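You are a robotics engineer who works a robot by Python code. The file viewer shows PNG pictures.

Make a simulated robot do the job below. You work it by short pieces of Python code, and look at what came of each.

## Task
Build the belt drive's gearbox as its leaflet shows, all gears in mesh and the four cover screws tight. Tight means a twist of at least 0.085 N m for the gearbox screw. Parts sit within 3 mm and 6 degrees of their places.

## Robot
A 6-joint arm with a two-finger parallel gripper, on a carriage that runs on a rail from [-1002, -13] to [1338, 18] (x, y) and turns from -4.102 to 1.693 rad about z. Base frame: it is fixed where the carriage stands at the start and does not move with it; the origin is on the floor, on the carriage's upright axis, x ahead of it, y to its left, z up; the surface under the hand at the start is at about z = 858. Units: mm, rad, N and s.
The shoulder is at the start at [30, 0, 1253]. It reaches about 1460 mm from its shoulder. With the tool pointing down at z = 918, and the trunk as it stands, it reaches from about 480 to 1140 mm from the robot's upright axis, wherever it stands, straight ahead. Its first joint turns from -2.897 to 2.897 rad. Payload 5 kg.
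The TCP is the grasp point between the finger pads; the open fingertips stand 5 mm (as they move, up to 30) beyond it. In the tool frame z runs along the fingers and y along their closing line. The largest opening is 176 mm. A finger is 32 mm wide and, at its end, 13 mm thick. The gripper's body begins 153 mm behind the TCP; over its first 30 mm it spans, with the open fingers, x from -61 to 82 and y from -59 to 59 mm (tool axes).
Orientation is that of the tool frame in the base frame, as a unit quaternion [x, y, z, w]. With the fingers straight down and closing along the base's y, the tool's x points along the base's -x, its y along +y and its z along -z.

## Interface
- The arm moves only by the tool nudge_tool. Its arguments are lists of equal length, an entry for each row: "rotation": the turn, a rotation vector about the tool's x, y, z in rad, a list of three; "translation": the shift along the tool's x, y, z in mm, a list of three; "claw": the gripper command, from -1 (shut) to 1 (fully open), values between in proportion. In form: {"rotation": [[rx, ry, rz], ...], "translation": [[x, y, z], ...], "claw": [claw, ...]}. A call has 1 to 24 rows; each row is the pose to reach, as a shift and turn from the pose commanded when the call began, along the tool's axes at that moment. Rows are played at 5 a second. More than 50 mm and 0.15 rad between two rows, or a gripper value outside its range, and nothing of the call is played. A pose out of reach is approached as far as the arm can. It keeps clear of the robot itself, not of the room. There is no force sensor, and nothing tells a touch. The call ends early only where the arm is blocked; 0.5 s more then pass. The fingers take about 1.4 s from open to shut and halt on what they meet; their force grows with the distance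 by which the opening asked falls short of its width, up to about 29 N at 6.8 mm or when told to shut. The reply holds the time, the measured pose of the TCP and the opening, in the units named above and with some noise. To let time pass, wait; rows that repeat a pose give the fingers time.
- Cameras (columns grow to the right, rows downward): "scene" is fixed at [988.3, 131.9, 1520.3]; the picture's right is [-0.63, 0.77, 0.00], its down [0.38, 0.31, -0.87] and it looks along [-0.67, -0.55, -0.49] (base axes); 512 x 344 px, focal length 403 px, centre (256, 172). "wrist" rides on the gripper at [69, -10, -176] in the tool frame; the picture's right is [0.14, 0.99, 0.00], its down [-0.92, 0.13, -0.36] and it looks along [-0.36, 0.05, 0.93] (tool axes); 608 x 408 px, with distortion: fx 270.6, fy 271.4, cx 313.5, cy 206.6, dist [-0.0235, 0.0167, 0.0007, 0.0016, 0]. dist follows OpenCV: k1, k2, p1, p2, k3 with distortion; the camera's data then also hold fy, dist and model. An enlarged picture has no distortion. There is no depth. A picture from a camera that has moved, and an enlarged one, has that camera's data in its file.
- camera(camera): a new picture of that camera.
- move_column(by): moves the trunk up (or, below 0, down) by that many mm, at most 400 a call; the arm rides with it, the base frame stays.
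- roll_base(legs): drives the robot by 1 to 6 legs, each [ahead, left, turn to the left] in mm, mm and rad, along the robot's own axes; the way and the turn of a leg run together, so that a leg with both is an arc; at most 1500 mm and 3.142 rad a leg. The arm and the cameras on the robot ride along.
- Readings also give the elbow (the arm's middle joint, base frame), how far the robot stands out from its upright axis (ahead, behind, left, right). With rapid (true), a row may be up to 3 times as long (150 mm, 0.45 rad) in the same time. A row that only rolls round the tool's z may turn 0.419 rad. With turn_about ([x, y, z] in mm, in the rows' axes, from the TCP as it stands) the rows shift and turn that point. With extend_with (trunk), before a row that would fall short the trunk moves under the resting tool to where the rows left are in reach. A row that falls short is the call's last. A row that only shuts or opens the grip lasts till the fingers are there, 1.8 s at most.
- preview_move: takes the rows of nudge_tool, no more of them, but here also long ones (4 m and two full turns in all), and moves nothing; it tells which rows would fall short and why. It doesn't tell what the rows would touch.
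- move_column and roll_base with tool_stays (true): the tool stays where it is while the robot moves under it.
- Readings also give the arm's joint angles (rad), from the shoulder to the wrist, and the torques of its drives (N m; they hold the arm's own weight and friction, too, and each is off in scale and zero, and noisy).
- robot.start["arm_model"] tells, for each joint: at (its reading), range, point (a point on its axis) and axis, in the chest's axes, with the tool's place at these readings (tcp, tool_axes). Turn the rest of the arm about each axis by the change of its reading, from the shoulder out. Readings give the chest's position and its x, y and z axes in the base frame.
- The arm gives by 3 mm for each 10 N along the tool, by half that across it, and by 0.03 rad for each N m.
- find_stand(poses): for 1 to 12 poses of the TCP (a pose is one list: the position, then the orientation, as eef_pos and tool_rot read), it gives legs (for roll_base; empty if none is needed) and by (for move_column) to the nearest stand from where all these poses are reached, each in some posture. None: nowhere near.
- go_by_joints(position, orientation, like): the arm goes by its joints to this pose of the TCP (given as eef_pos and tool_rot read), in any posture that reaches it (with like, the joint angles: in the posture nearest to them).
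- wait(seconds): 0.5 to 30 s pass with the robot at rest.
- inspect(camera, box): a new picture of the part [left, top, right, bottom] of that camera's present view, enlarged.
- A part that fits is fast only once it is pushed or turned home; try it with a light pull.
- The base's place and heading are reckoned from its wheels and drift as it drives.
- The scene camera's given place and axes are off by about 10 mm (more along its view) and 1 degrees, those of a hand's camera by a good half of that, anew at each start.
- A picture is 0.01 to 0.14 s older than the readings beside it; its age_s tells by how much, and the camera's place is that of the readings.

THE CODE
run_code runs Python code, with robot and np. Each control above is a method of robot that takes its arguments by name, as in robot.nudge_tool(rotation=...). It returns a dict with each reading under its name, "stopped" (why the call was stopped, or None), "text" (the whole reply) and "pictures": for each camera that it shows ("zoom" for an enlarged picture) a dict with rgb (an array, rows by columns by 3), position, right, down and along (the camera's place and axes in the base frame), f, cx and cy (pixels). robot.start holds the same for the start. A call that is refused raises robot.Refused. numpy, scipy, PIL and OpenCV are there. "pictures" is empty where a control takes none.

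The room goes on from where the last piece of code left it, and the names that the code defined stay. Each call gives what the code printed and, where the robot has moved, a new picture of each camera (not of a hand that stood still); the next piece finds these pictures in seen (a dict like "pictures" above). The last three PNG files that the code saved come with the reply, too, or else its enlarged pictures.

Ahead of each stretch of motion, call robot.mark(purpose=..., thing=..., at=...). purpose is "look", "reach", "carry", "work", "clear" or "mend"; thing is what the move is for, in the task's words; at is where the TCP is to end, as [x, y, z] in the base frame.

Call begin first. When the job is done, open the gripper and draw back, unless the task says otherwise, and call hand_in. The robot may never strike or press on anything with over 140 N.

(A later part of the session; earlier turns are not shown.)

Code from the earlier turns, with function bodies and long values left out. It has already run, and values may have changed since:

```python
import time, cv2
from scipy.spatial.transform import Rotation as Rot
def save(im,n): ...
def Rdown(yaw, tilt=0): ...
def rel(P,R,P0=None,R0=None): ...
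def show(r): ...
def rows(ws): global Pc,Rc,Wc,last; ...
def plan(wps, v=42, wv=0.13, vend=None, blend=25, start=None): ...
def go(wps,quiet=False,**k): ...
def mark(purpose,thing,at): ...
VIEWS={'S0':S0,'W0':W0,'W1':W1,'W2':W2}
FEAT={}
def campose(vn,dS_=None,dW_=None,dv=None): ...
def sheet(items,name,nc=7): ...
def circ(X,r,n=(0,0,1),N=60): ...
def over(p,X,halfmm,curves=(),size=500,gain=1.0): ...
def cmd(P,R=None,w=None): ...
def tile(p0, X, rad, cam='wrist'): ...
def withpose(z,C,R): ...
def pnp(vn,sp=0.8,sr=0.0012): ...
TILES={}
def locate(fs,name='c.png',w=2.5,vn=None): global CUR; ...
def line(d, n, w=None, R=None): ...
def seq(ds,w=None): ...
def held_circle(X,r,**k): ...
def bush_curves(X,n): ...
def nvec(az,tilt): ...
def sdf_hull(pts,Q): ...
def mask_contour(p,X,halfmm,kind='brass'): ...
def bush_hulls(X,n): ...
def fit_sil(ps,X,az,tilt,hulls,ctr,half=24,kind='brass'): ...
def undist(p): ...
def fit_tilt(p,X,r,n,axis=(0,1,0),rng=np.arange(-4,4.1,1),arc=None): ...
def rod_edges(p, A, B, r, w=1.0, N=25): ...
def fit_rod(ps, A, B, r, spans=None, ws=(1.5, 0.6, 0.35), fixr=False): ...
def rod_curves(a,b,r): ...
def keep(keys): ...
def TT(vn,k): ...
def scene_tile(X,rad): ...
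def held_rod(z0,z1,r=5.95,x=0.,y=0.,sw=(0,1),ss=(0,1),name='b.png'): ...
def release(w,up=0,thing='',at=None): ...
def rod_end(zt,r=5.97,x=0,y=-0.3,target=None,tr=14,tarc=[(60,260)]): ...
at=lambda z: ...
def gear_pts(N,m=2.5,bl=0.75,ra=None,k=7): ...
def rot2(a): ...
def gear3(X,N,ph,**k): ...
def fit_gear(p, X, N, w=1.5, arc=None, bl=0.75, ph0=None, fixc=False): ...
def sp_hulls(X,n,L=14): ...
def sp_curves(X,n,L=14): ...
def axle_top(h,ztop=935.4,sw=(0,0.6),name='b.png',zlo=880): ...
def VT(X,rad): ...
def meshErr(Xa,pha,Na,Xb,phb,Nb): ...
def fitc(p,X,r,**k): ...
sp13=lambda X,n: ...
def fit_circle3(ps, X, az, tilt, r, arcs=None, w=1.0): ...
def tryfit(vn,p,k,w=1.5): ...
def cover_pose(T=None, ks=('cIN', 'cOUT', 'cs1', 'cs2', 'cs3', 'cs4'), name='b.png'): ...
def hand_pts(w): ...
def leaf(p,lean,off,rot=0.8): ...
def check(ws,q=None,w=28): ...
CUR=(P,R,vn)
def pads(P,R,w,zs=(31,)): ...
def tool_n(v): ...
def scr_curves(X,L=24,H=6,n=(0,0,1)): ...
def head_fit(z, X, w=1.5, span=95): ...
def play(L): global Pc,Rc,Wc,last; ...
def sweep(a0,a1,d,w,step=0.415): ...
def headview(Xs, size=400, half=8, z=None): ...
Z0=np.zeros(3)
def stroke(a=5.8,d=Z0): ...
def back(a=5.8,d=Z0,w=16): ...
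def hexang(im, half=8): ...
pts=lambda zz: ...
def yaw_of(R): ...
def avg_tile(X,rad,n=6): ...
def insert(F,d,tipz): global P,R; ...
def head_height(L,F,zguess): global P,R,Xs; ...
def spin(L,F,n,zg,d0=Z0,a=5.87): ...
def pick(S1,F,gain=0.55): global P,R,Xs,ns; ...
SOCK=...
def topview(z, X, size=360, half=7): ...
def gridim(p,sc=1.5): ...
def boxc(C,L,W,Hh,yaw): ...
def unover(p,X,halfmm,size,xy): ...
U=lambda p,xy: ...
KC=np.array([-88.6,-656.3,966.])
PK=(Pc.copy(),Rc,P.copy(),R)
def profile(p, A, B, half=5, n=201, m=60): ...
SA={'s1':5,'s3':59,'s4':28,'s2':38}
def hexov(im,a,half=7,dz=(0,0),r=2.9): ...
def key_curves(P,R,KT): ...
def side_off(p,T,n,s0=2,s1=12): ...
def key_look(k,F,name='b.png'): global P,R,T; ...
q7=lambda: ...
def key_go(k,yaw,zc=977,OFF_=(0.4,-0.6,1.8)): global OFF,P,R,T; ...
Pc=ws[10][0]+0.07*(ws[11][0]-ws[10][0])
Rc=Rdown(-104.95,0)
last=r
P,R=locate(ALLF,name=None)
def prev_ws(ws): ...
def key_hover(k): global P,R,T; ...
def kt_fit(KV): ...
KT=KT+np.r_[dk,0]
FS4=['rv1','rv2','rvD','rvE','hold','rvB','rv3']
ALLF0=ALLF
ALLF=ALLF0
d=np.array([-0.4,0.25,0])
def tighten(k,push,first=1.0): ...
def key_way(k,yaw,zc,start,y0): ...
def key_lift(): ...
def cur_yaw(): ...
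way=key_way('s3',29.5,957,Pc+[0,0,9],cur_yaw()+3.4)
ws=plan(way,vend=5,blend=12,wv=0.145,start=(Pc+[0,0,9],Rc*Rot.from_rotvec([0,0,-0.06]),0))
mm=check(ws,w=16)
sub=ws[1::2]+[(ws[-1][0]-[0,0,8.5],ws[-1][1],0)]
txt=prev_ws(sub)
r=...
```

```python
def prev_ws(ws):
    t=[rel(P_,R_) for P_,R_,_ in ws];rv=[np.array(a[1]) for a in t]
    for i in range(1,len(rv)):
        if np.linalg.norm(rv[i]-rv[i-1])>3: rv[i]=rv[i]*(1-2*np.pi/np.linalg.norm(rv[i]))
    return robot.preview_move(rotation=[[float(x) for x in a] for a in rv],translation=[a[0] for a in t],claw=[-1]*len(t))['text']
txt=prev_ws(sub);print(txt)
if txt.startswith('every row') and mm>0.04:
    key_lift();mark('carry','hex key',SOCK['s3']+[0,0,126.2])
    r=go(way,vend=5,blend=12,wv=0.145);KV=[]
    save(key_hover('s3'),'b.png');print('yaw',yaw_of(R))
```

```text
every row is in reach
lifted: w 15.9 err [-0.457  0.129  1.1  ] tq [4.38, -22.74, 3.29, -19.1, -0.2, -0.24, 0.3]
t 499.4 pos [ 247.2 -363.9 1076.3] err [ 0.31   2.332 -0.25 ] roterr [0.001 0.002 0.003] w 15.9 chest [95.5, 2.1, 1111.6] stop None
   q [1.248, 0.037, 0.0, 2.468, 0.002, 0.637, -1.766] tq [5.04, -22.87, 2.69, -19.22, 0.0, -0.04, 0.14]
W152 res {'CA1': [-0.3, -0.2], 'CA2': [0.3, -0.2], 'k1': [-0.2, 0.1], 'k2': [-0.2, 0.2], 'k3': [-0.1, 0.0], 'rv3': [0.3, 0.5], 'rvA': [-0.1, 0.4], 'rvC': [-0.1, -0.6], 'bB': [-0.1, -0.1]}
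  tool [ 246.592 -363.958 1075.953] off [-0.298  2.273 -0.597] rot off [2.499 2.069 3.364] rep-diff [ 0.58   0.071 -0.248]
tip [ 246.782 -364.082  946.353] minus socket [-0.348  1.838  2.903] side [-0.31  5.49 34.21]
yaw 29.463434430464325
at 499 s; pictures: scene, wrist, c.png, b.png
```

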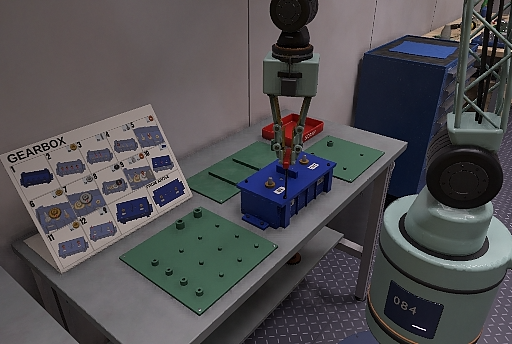

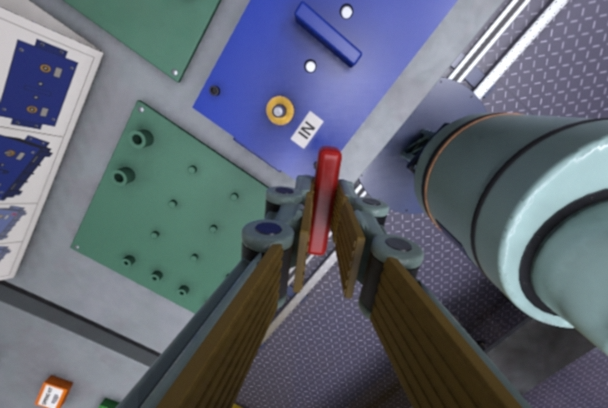

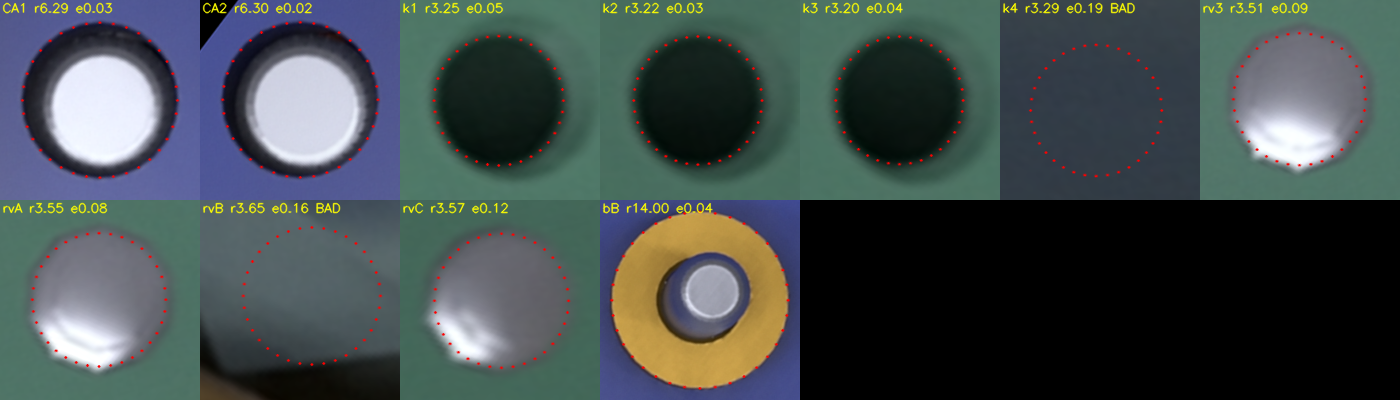

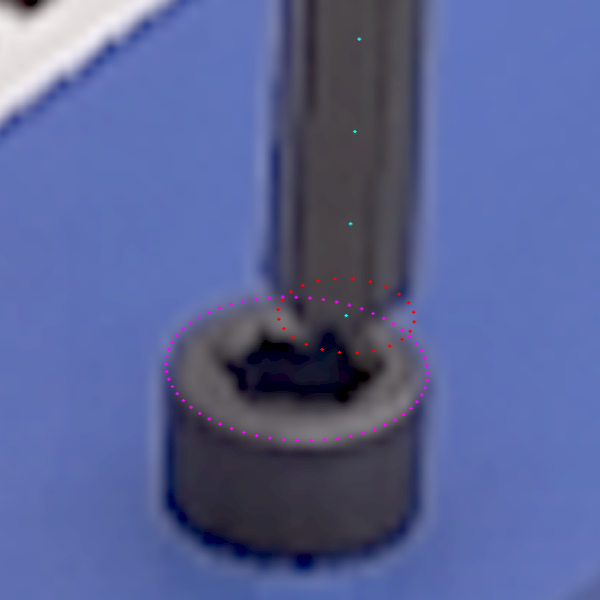

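```python
KT=KT+[0,-0.25,0]
d=np.array([0.05,-1.05,0]);r=rows(seq([d*0.8+[0,0,-0.5],d+[0,0,-1.4],d+[0,0,-2.4],d+[0,0,-3.5],d+[0,0,-4.7]]));show(r)
FS3=['CA1','CA2','k1','k2','k3','rv3','rvA',('bB',[(0,359)])]
im=key_look('s3',FS3)
```

```text
t 500.8 pos [ 247.1 -365.9 1072.3] err [0.16  1.382 0.45 ] roterr [0.003 0.    0.001] w 15.9 chest [95.5, 2.3, 1111.6] stop None
   q [1.251, 0.044, 0.0, 2.471, 0.007, 0.625, -1.772] tq [5.75, -21.35, 2.35, -18.55, -0.1, -0.3, 0.05]
W153 res {'CA1': [-0.3, -0.4], 'CA2': [0.3, 0.2], 'k1': [-0.1, -0.1], 'k2': [-0.3, -0.0], 'k3': [-0.2, -0.2], 'rv3': [0.3, 0.5], 'rvA': [-0.2, 0.1], 'bB': [-0.0, -0.3]}
  tool [ 246.088 -365.326 1072.351] off [-0.852  1.955  0.501] rot off [ 2.003 -0.894  1.96 ] rep-diff [-0.225  0.126  0.051]
  tip [ 246.784 -365.732  942.753] minus socket [-0.346  0.188 -0.697] side [ 0.02  5.45 34.3 ]
at 501 s; pictures: scene, wrist, b.png
```

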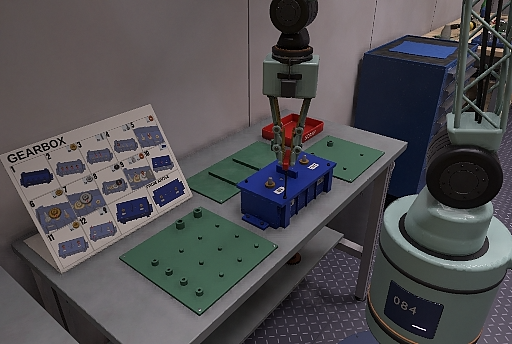

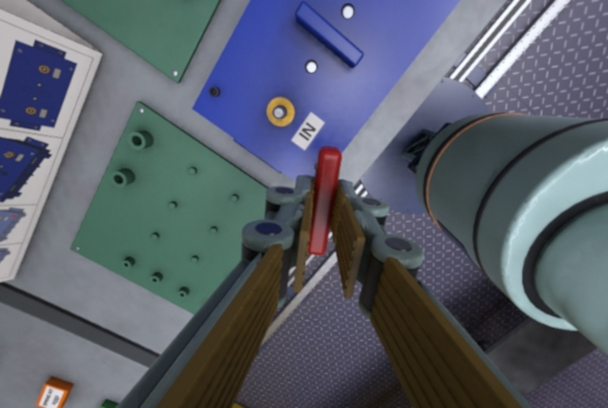

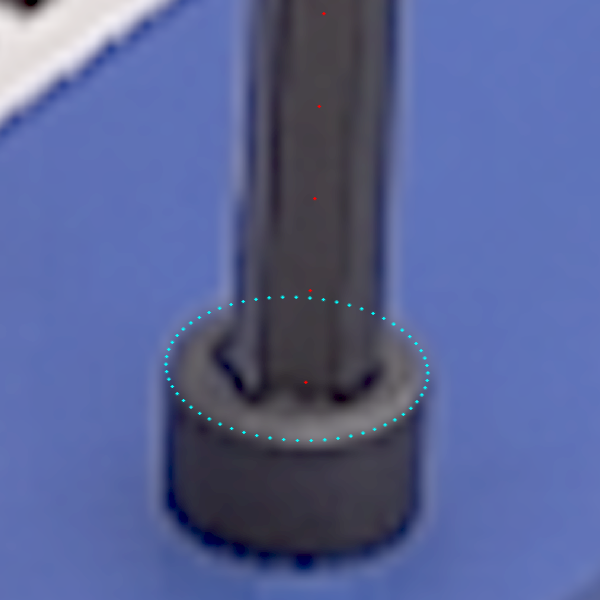

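```python
d=np.array([0.3,-0.1,0]);r=rows(seq([d+[0,0,-0.7],d+[0,0,-1.8]]));show(r)
im=key_look('s3',FS3)
```

```text
t 501.5 pos [ 245.3 -365.6 1069.9] err [-1.94   1.782 -0.15 ] roterr [0.003 0.    0.001] w 15.9 chest [95.5, 2.1, 1111.6] stop None
   q [1.251, 0.047, 0.0, 2.471, 0.007, 0.623, -1.773] tq [4.39, -22.58, 2.67, -18.81, 0.04, -0.04, -0.04]
W154 res {'CA1': [-0.4, -0.3], 'CA2': [0.4, 0.1], 'k1': [-0.1, -0.2], 'k2': [-0.3, -0.2], 'k3': [-0.2, -0.4], 'rv3': [0.1, 0.0], 'rvA': [-0.0, 0.7], 'bB': [-0.1, -0.1]}
  tool [ 246.43  -365.604 1070.9  ] off [-0.811  1.778  0.85 ] rot off [ 3.565 -1.562  1.987] rep-diff [-0.422  1.209 -0.22 ]
  tip [ 247.212 -365.807  941.302] minus socket [ 0.082  0.113 -2.148] side [ 0.05  5.44 34.32]
at 502 s; pictures: scene, wrist, b.png
```

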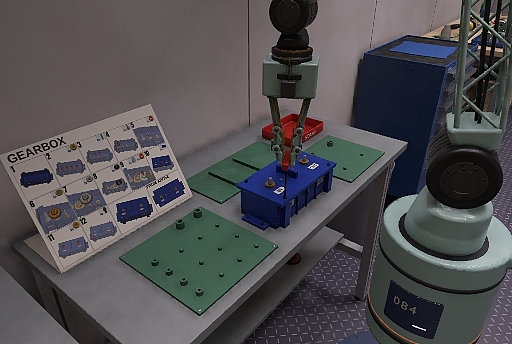

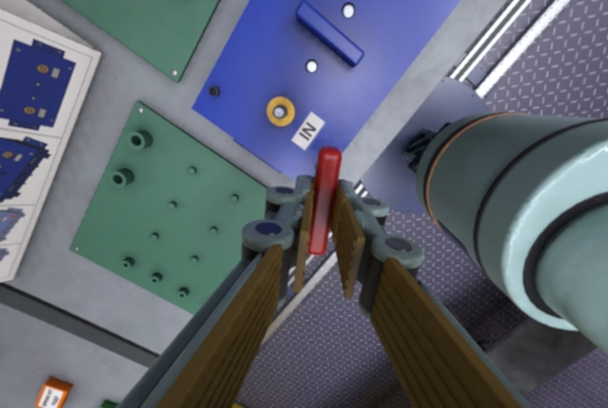

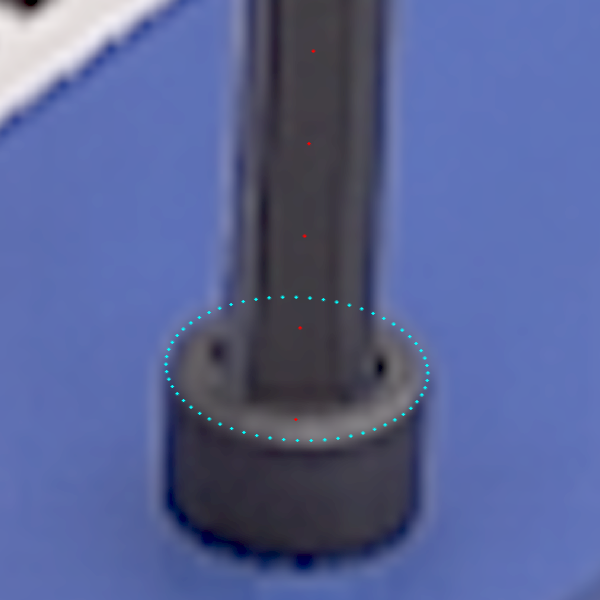

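```python
tot=tighten('s3',2.2,first=2.2);im=key_look('s3',ALLF)
```

```text
turned 2.20 w 15.9 lag 0.016 tq [6.48, -21.79, 3.14, -19.25, -0.23, -0.38, -0.02]
turned 2.50 w 15.9 lag 0.014 tq [6.96, -21.77, 2.93, -18.1, -0.24, -0.47, 0.21]
turned 2.80 w 15.9 lag 0.013 tq [6.32, -22.11, 3.0, -18.06, 0.26, -0.66, 0.33]
turned 2.95 w 16.5 lag 0.020 tq [7.0, -21.2, 2.73, -18.31, 0.05, -0.51, 0.41]
turned 3.10 w 16.5 lag 0.019 tq [7.55, -20.61, 2.96, -19.25, -0.07, -0.66, 0.51]
W155 res {'k1': [-0.1, -0.4], 'rv3': [-0.2, 0.1], 'rvA': [0.3, -0.3], 'rvB': [0.0, 0.3]}
  tool [ 247.387 -366.196 1069.189] off [0.147 1.186 1.339] rot off [ 3.634  7.842 32.114] rep-diff [-0.376 -0.102  0.058]
  tip [ 246.798 -365.584  939.591] minus socket [-0.332  0.336 -3.859] side [-0.42  5.45 34.3 ]
at 508 s; pictures: scene, wrist, b.png
```

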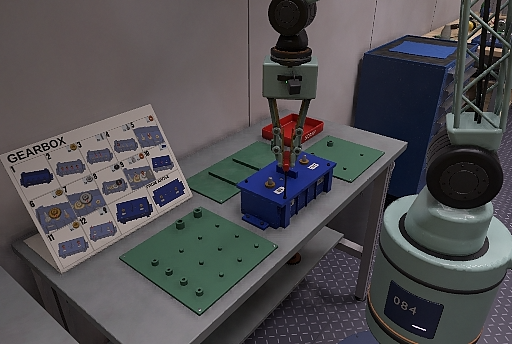

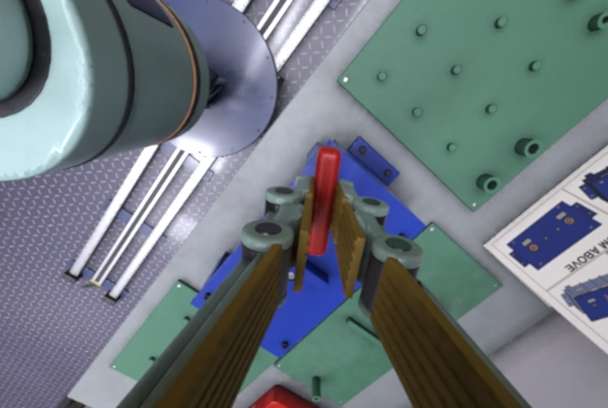

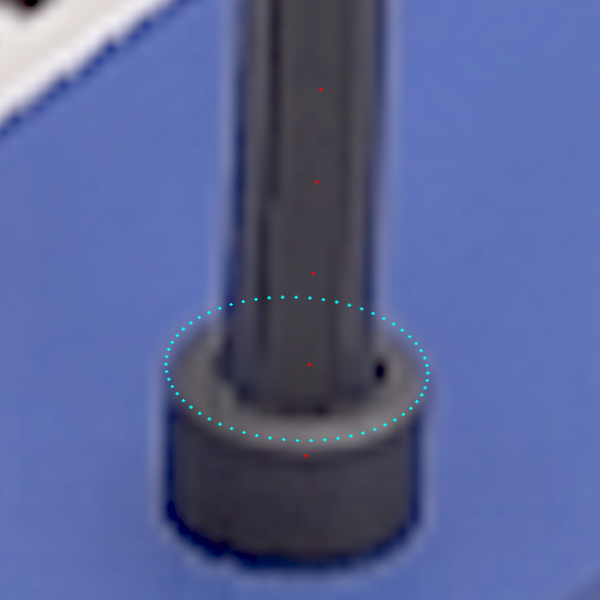

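```python
OFF=np.array([-0.4,1.7,0.2]);ROFF=Rot.from_rotvec([0.002,0.002,0.003])
way=key_way('s2',-52,970,Pc+[0,0,9],cur_yaw()+3.4)
ws=plan(way,vend=5,blend=12,wv=0.145,start=(Pc+[0,0,9],Rc*Rot.from_rotvec([0,0,-0.06]),0));mm=check(ws,w=16)
for P_,R_,_ in ws: print((P_+R_.apply(KT)).round(0),end='')
txt=prev_ws(ws+[(ws[-1][0]-[0,0,8.5],ws[-1][1],0)]);print(txt)
if txt.startswith('every row') and mm>0.04:
    key_lift();mark('carry','hex key',SOCK['s2']+[0,0,126.2])
    r=go(way,vend=5,blend=12,wv=0.145);KV=[]
    save(key_hover('s2'),'b.png');print('yaw',yaw_of(R))
    vn=CUR[2];it=[]
    for k in('s1','s3','s4'):
        if (vn,k) in TILES:
            z=TT(vn,k);v_=SOCK[k]-z['position'];it.append((k,hexov(topview(z,SOCK[k]*[1,1,0]+[0,0,942.9]),SA[k],dz=-0.3*v_[:2]/abs(v_[2]))))
    if it: sheet(it,'a.png')
```

```text
rows 15 joint margin 0.125 max step 0.19 end [ 1.779  0.203  0.     2.234  0.004  0.703 -0.871] lowest [1058, 1068, 1068, 1068, 1068, 1068, 1068, 1068, 1068, 1068, 1068, 1068, 1060, 1052, 1046]
[ 240. -372.  959.][ 226. -381.  970.][ 206. -393.  970.][ 186. -405.  970.][ 166. -417.  970.][ 145. -429.  970.][ 125. -441.  970.][ 106. -452.  970.][  86. -464.  970.][  66. -475.  970.][  48. -486.  970.][  34. -494.  969.][  25. -500.  961.][  20. -503.  953.][  20. -503.  947.]every row is in reach
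lifted: w 16.0 err [-1.54   1.882 -0.65 ] tq [4.99, -21.48, 2.8, -19.57, 0.06, -0.03, -0.07]
t 511.9 pos [  19.3 -503.5 1076.6] err [-0.492 -0.952 -0.2  ] roterr [0.001 0.    0.008] w 16.0 chest [95.5, 2.1, 1111.6] stop None
   q [1.777, 0.206, 0.0, 2.231, 0.005, 0.705, -0.878] tq [5.18, -35.51, 2.71, -20.04, 0.07, -0.08, 0.01]
W156 res {'CA1': [0.2, 0.3], 'CA2': [0.0, -0.0], 'rv1': [0.1, -0.2], 'rv2': [-0.4, -1.0], 'rvD': [0.5, 2.1], 'hold': [-0.4, -0.1], 'bA': [-1.6, -0.5], 'bB': [0.1, 0.0]}
  tool [  19.589 -504.38  1076.975] off [-0.204 -1.832  0.175] rot off [-0.412 -2.35   4.521] rep-diff [ 0.423 -0.389 -0.619]
tip [  19.761 -504.814  947.375] minus socket [ 0.761 -3.844  3.975] side [ 0.24  5.01 33.65]
yaw -51.913235427006875
at 512 s; pictures: scene, wrist, c.png, b.png, a.png
```

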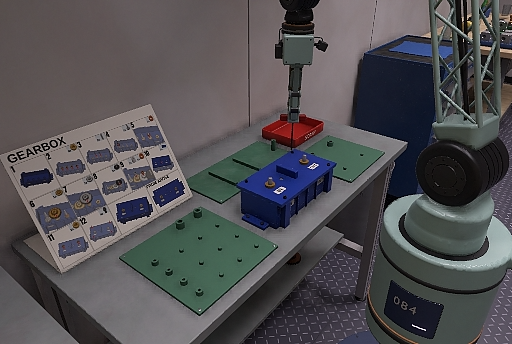

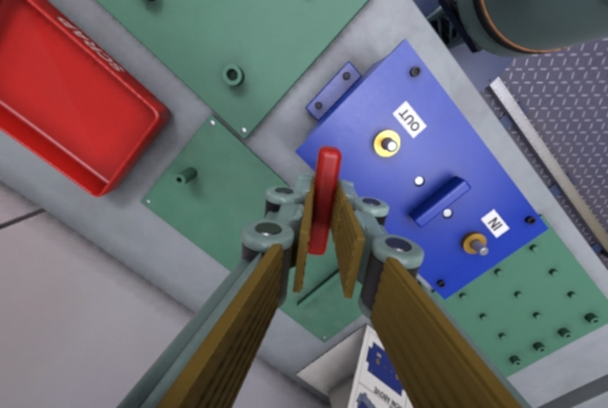

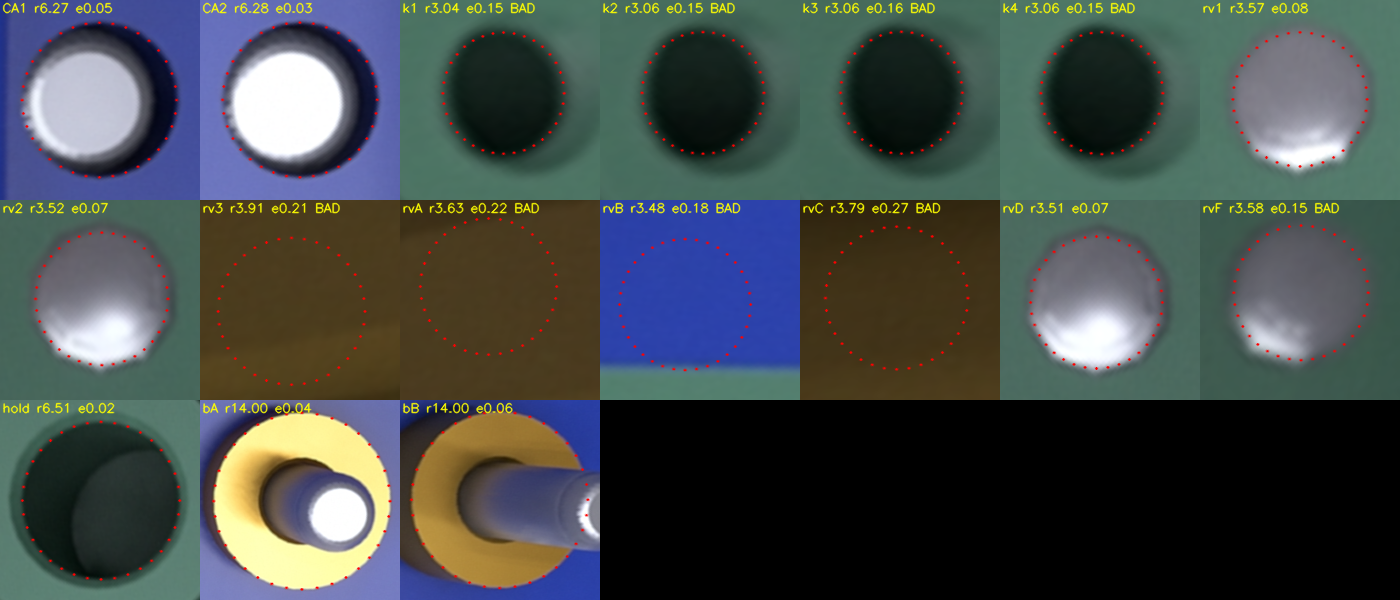

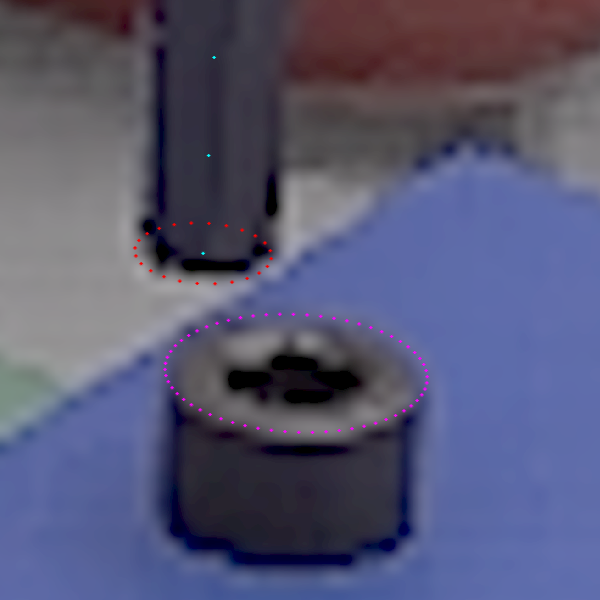

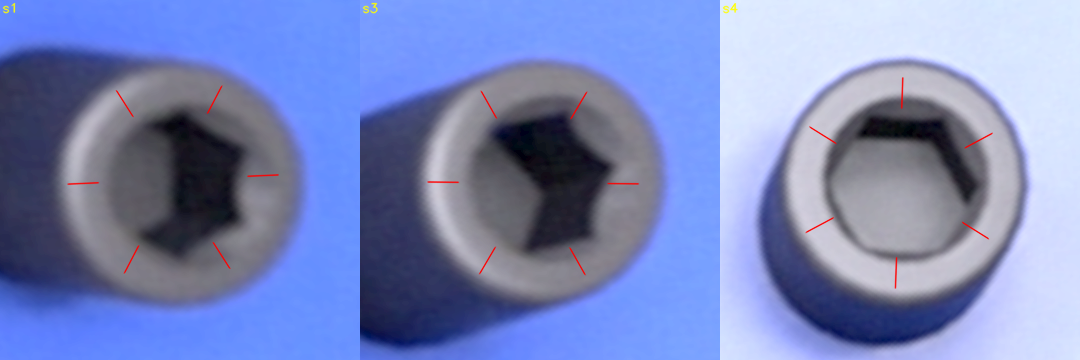

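```python
KT=KT+np.r_[R.inv().apply([-0.55*0.2,0.83*0.2,0])[:2],0]
d=np.array([-0.4,3.15,-1.8]);r=rows(seq([d*[0.5,0.5,0.3],d*[0.9,0.9,0.7],d]));show(r)
FS2=['CA1','CA2','rv1','rv2','hold',('bA',[(0,359)]),('bB',[(0,359)])]
ALLF=FS2;save(key_hover('s2'),'b.png');ALLF=ALLF0
```

```text
t 512.9 pos [  20.1 -499.7 1076.5] err [ 0.708 -0.302  1.5  ] roterr [ 0.    -0.002  0.006] w 16.0 chest [95.5, 2.2, 1111.6] stop None
   q [1.777, 0.201, 0.0, 2.241, 0.005, 0.698, -0.878] tq [5.38, -33.71, 2.75, -19.79, 0.15, -0.17, -0.05]
W157 res {'CA1': [-0.1, 0.1], 'CA2': [0.2, -0.1], 'rv1': [0.2, 0.4], 'rv2': [0.1, -0.7], 'hold': [0.0, 0.2], 'bA': [-1.1, 0.0], 'bB': [-0.1, 0.0]}
  tool [  19.517 -499.56  1076.16 ] off [ 0.124 -0.162  1.16 ] rot off [-1.334 -2.188  3.825] rep-diff [0.194 0.042 1.338]
tip [  19.558 -499.947  946.559] minus socket [0.558 1.023 3.159] side [-0.02  4.8  33.45]
at 513 s; pictures: scene, wrist, c.png, b.png
```

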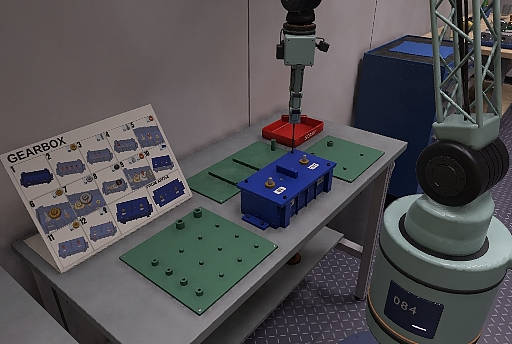

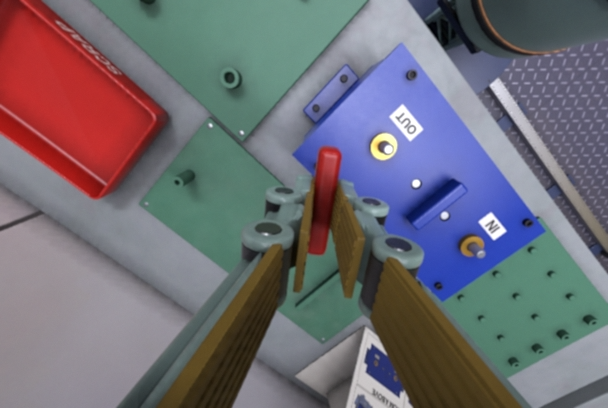

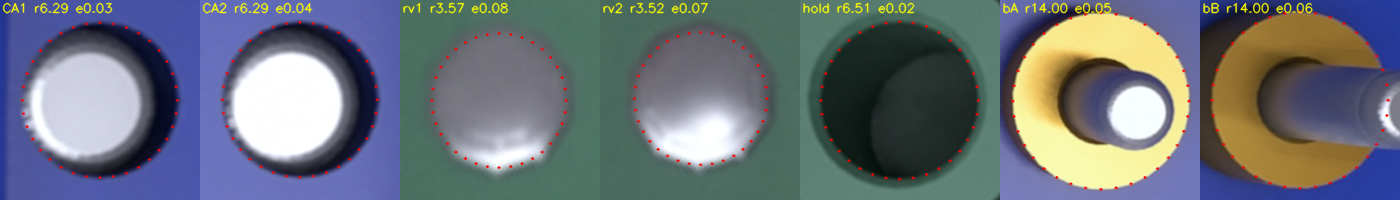

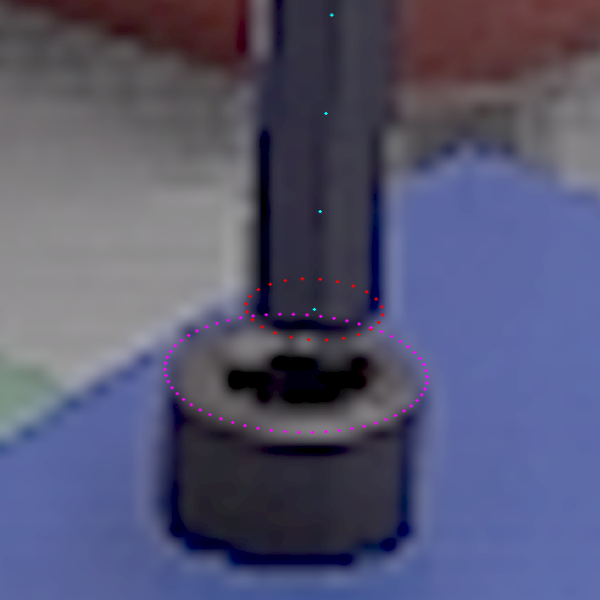

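```python
d=np.array([-0.3,-0.35,0]);r=rows(seq([d+[0,0,-0.8],d+[0,0,-2.0],d+[0,0,-3.3],d+[0,0,-4.6]]));show(r)
im=key_look('s2',FS2)
```

```text
t 514.0 pos [  19.4 -501.6 1070.9] err [ 0.308 -1.852  0.5  ] roterr [-0.001  0.001  0.006] w 16.0 chest [95.5, 2.1, 1111.6] stop None
   q [1.778, 0.209, 0.0, 2.246, 0.005, 0.684, -0.88] tq [4.84, -35.18, 2.45, -18.91, 0.2, 0.06, -0.06]
W158 res {'CA1': [0.5, 0.2], 'CA2': [-0.2, 0.0], 'rv1': [-0.0, -0.4], 'rv2': [0.1, 0.1], 'hold': [-0.1, 0.2], 'bA': [-1.2, -0.1], 'bB': [0.1, -0.3]}
  tool [  18.49  -500.681 1070.738] off [-0.602 -0.934  0.338] rot off [-3.204 -1.61   3.584] rep-diff [ 0.119  0.239 -0.007]
  tip [  18.457 -501.311  941.138] minus socket [-0.543 -0.341 -2.262] side [-0.01  4.81 33.47]
at 514 s; pictures: scene, wrist, b.png
```

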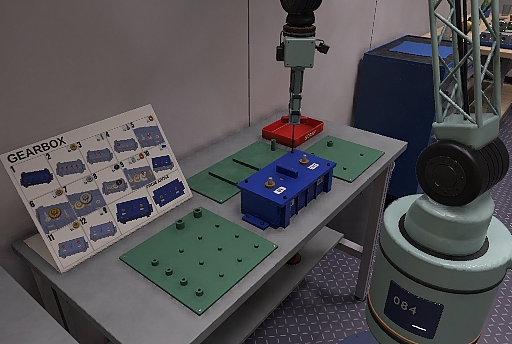

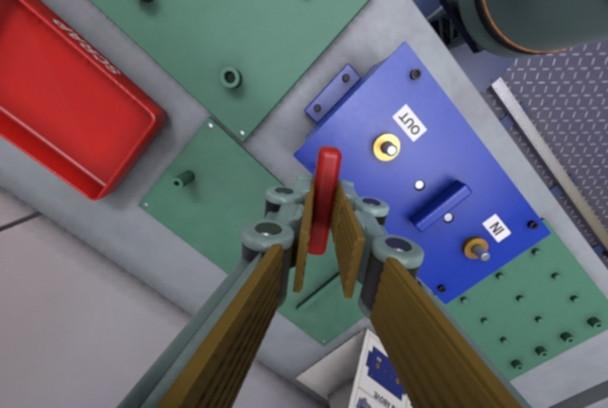

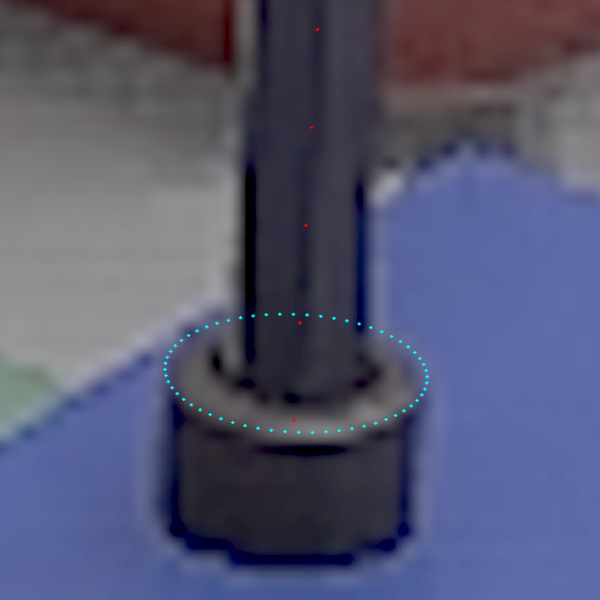

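```python
tot=tighten('s2',2.2,first=1.9);im=key_look('s2',ALLF)
```

```text
turned 1.90 w 16.0 lag 0.006 tq [5.35, -34.07, 2.86, -19.18, 0.33, 0.47, -0.07]
turned 2.20 w 16.0 lag 0.001 tq [4.23, -36.15, 2.33, -18.93, 0.71, 0.88, 0.21]
turned 2.50 w 16.0 lag 0.011 tq [6.67, -35.23, 3.23, -18.76, 0.75, 1.15, 0.08]
turned 2.80 w 16.2 lag 0.030 tq [5.3, -35.69, 2.54, -21.15, 0.76, -0.09, 0.44]
turned 2.95 w 16.2 lag 0.035 tq [7.53, -34.55, 2.73, -18.91, 0.03, 0.58, 0.69]
W159 res {'CA1': [-0.1, -0.3], 'CA2': [-0.3, 0.2], 'rv1': [-0.1, 0.1], 'rv2': [-0.3, 0.9], 'rvD': [0.3, -1.3], 'bA': [1.3, 0.3], 'bB': [0.3, -0.1]}
  tool [  18.86  -500.934 1069.26 ] off [-0.232 -1.186  1.06 ] rot off [ 1.84  -1.754 31.194] rep-diff [-1.205  0.85  -0.139]
  tip [  19.85  -500.876  939.662] minus socket [ 0.85   0.094 -3.738] side [ 0.26  5.32 33.5 ]
at 520 s; pictures: scene, wrist, b.png
```

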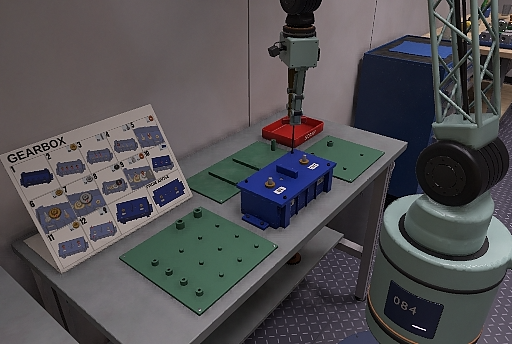

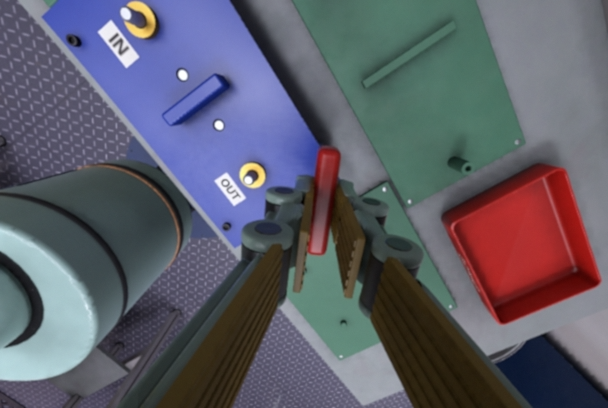

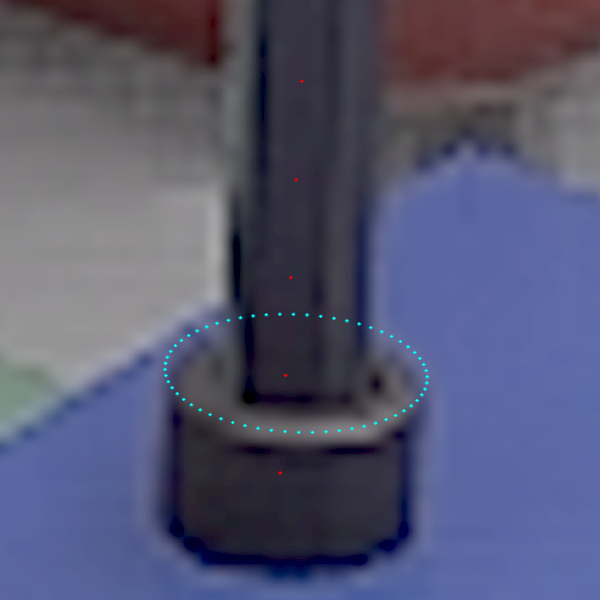

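```python
SOCK['holder']=np.array([-88.25,-656.08,896.4]);OFF=np.array([0.2,-0.3,0.8]);ROFF=Rot.from_rotvec([0.001,-0.001,0.003])
Sx=SOCK['holder'];RH=Rdown(-269.4,0);PH=Sx+[0,0,5]-RH.apply(KT);y0=cur_yaw()+3.4;print(y0)
way=[(Pc+[-6,-9,22],Rdown(y0-5,0),0),cmd(PH+[10,14,40],Rdown(-265,0),0),cmd(PH+[0,0,16],RH,0),cmd(PH,RH,0)]
ws=plan(way,vend=5,blend=18,wv=0.145,start=(Pc+[0,0,9],Rc*Rot.from_rotvec([0,0,-0.06]),0));mm=check(ws,w=16)
for P_,R_,_ in ws: print((P_+R_.apply(KT)).round(0),end='')
txt=prev_ws(ws+[(ws[-1][0]-[0,0,46],ws[-1][1],0)]);print(txt)
if txt.startswith('every row') and mm>0.04:
    key_lift();mark('carry','hex key',PH-[0,0,45])
    r=go(way,vend=5,blend=18,wv=0.145)
    FK=['CA1','CA2','rv1','rv2','rvD','hold','rvE','rv3',('bB',[(0,359)]),('bA',[(0,359)])]
    P,R=locate(FK);T=P+R.apply(KT);zs=avg_tile(Sx+[0,0,5],15,6)
    print('tip',T,'minus holder',T-Sx,'side',np.round(side_off(zs,T,-R.apply([0,0,1]),3,14),2))
    save(over(zs,Sx+[0,0,3],14,key_curves(P,R,KT)+[circ(Sx,8.5),circ(Sx,3.6)],size=700,gain=2),'b.png')
```

```text
-217.79442149848435
rows 10 joint margin 0.182 max step 0.12 end [ 1.886  0.467  0.     1.911 -0.001  0.763  2.82 ] lowest [1056, 1057, 1053, 1049, 1045, 1042, 1035, 1019, 1006, 999]
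[  15. -507.  957.][   2. -526.  958.][ -16. -551.  954.][ -33. -576.  950.][ -50. -601.  947.][ -67. -625.  943.][ -79. -643.  937.][ -87. -653.  921.][ -89. -656.  907.][ -89. -656.  901.]every row is in reach
lifted: w 15.9 err [-0.492 -1.552  1.5  ] tq [4.52, -35.21, 2.65, -20.43, 0.16, -0.19, 0.01]
t 523.5 pos [ -86.5 -658.4 1031.1] err [ 2.322 -2.96   0.9  ] roterr [0.005 0.    0.007] w 15.9 chest [95.6, 2.1, 1111.6] stop None
   q [1.878, 0.469, 0.0, 1.906, -0.002, 0.768, 2.819] tq [4.75, -52.47, 2.73, -20.77, -0.02, -0.08, 0.08]
W160 res {'CA2': [-0.6, -0.1], 'rv1': [0.2, -0.1], 'hold': [-0.1, -0.8], 'rv3': [0.6, 0.6], 'bB': [-0.7, -0.2]}
  tool [ -86.477 -657.857 1031.753] off [ 2.345 -2.417  1.553] rot off [3.011 1.397 6.984] rep-diff [-0.63   0.876  0.764]
tip [ -86.415 -657.936  902.152] minus holder [ 1.835 -1.856  5.752] side [ 1.07  4.52 36.6 ]
at 524 s; pictures: scene, wrist, c.png, b.png
```

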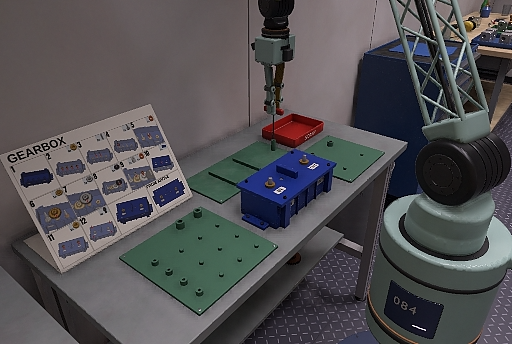

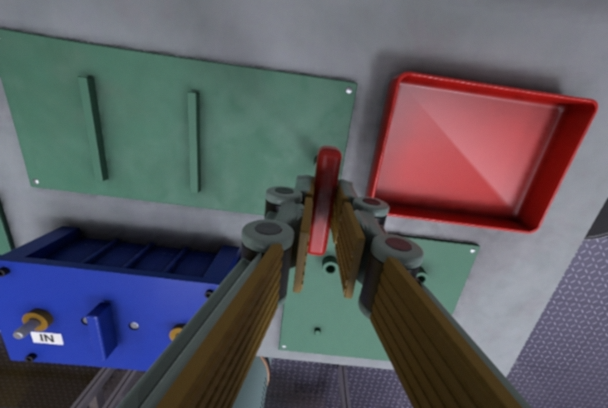

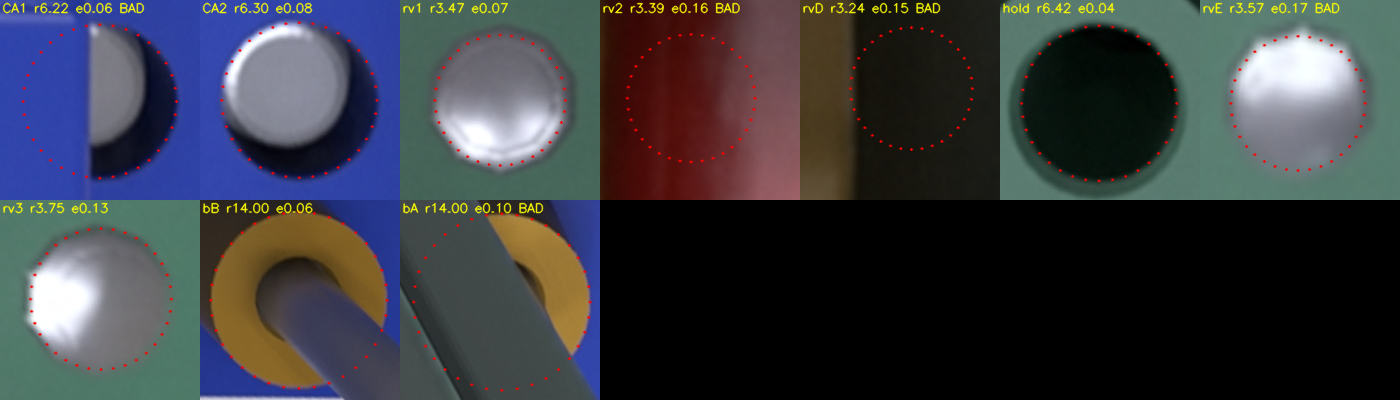

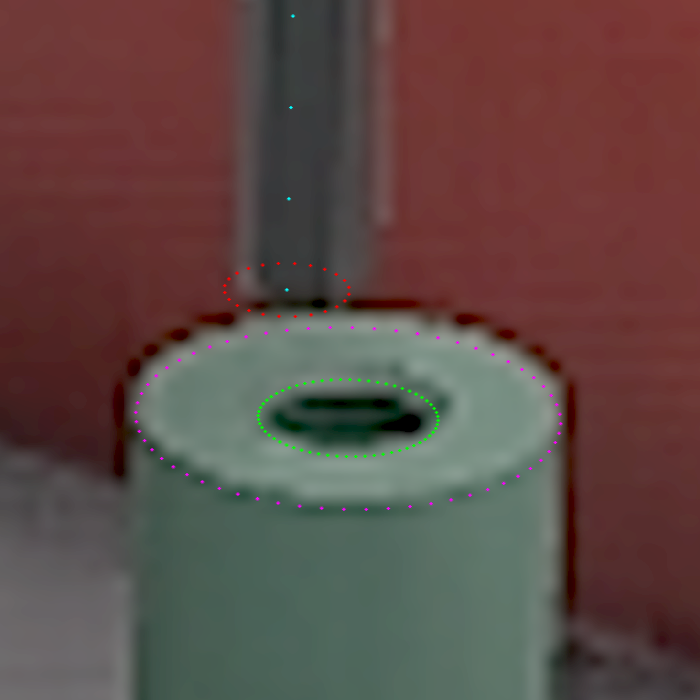

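```python
KT=KT+[-0.58,0.62,0]
d=np.array([-0.75,0.7,0]);r=rows(seq([d*0.8+[0,0,-1.2],d+[0,0,-3.2],d+[0,0,-5.5],d+[0,0,-8.5]]));show(r)
FK=['CA2','rv1','hold','rv3',('bB',[(0,359)])]
P,R=locate(FK,name=None);T=P+R.apply(KT);print('tip minus holder',T-Sx)
if (T-Sx)[2]<-1.9:
    r=go([(Pc+[0,0,856.6-T[2]],Rc,0)],v=16,vend=3)
    P,R=locate(FK,name=None);T=P+R.apply(KT);print('tip',T,'tool when picked',PK[2])
zs=avg_tile(Sx+[0,0,30],35,3);save(over(zs,Sx+[0,0,30],60,key_curves(P,R,KT)[1:],size=700,gain=2),'b.png')
```

```text
t 524.7 pos [ -88.8 -657.  1021.3] err [ 0.772 -2.26  -0.4  ] roterr [0.005 0.    0.007] w 15.9 chest [95.5, 2.1, 1111.6] stop None
   q [1.881, 0.478, 0.0, 1.915, -0.002, 0.752, 2.815] tq [4.41, -52.45, 2.83, -20.68, 0.0, -0.1, -0.03]
W161 res {'CA2': [0.2, 0.2], 'rv1': [0.0, 0.1], 'hold': [-0.3, -0.6], 'bB': [-0.5, -0.2]}
  tool [ -87.926 -657.16  1022.557] off [ 1.646 -2.419  0.857] rot off [4.786 1.291 7.375] rep-diff [-0.601 -0.096 -0.279]
tip minus holder [-0.23  -0.358 -3.44 ]
t 525.9 pos [ -87.5 -655.9  985.9] err [ 2.072 -1.16   0.56 ] roterr [-0.003  0.003  0.007] w 15.9 chest [95.6, 2.4, 1111.7] stop None
   q [1.88, 0.513, 0.0, 1.948, -0.007, 0.675, 2.82] tq [4.84, -50.69, 2.87, -20.19, 0.06, -0.45, 0.06]
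W162 res {'CA2': [0.0, -0.0], 'rv1': [-0.1, -0.2], 'hold': [0.0, 0.3]}
  tool [ -87.832 -656.188  986.076] off [ 1.741 -1.448  0.737] rot off [-1.913  3.766  6.755] rep-diff [-0.827  0.989 -0.4  ]
tip [ -88.702 -656.335  856.479] tool when picked [ -87.767 -656.644  986.023]
at 526 s; pictures: scene, wrist, b.png
```

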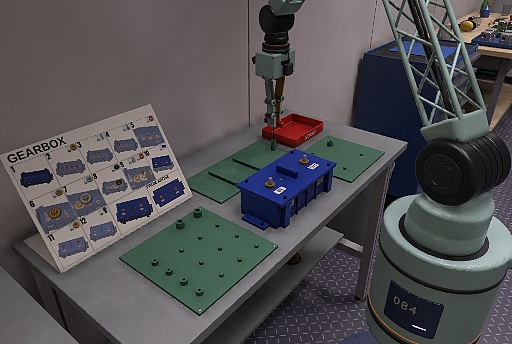

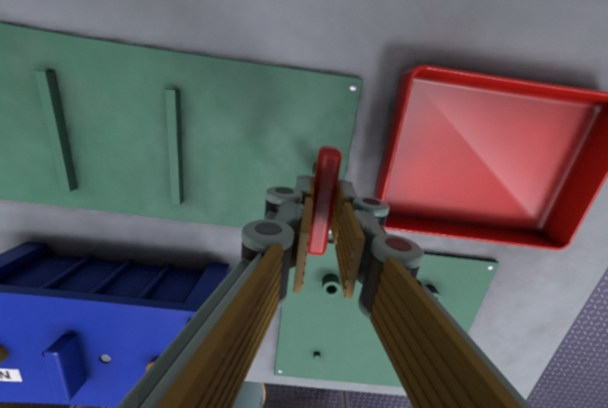

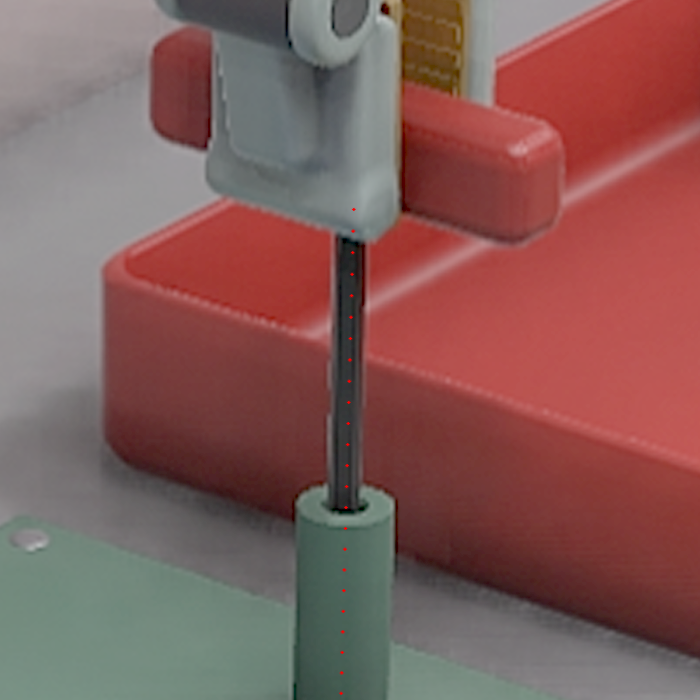

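```python
mark('clear','hex key',Pc+[20,10,130])
r=rows([(Pc.copy(),Rc,36)])
r=go([(Pc+[0,0,55],Rc,50),(Pc+[20,10,130],Rc,110)],blend=25)
P,R=locate(ALLF0,name=None)
it=[]
for k in('s1','s3','s4','s2'):
    X=SOCK[k]*[1,1,0]+[0,0,942.9];z=avg_tile(X,10,4);it.append((k,over(z,X-[0,0,2.5],9,[circ(X,4.8),circ(X*[1,1,0]+[0,0,937.45],4.8)],size=370,gain=2)))
for k in('bB','bA'):
    X=FEAT[k];z=avg_tile(X,22,2);it.append((k,over(z,X,22,bush_curves(X,np.array([0,0,1.]))[:2],size=370,gain=1.4)))
X=np.array([-88.4,-656.2,925]);z=avg_tile(X,60,2);it.append(('key',over(z,X,70,[boxc(KC,80,16,18,0.6)],size=370,gain=1.4)))
if tile(withpose(VIEWS[CUR[2]],*campose(CUR[2])),SOCK['s2'],10) is not None:
    z=VT(SOCK['s2'],10);it.append(('s2 top',topview(z,SOCK['s2']*[1,1,0]+[0,0,942.9],size=370)))
sheet(it,'a.png',nc=4)
z=scene_tile(np.array([135,-435,915.]),125);save(cv2.resize(z['rgb'],None,fx=2.4,fy=2.4,interpolation=cv2.INTER_CUBIC),'b.png')
z=robot.inspect(camera='scene',box=[80,160,205,244])['pictures']['zoom'];save(cv2.resize(z['rgb'],None,fx=2.4,fy=2.4,interpolation=cv2.INTER_CUBIC),'c.png')
```

```text
t 528.4 pos [ -69.3 -646.2 1117.2] err [ 0.272 -1.46   1.86 ] roterr [-0.002  0.002  0.007] w 110.3 chest [95.5, 1.9, 1111.6] stop None
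   q [1.857, 0.367, 0.0, 1.862, -0.003, 0.909, 2.84] tq [4.82, -48.51, 3.4, -22.53, 0.15, -0.09, -0.03]
W163 res {'rv1': [0.9, -0.5], 'rv2': [0.1, 0.2], 'rvA': [0.1, -0.5], 'rvD': [-0.6, -1.6], 'rvE': [-0.4, 1.0], 'rvF': [-0.3, 1.7], 'hold': [0.0, -0.1], 'bA': [0.8, -0.4]}
  tool [ -68.712 -646.187 1117.622] off [ 0.86  -1.446  2.282] rot off [0.386 3.305 6.516] rep-diff [ 0.425  1.285 -1.12 ]
at 528 s; pictures: scene, wrist, a.png, b.png, c.png
```

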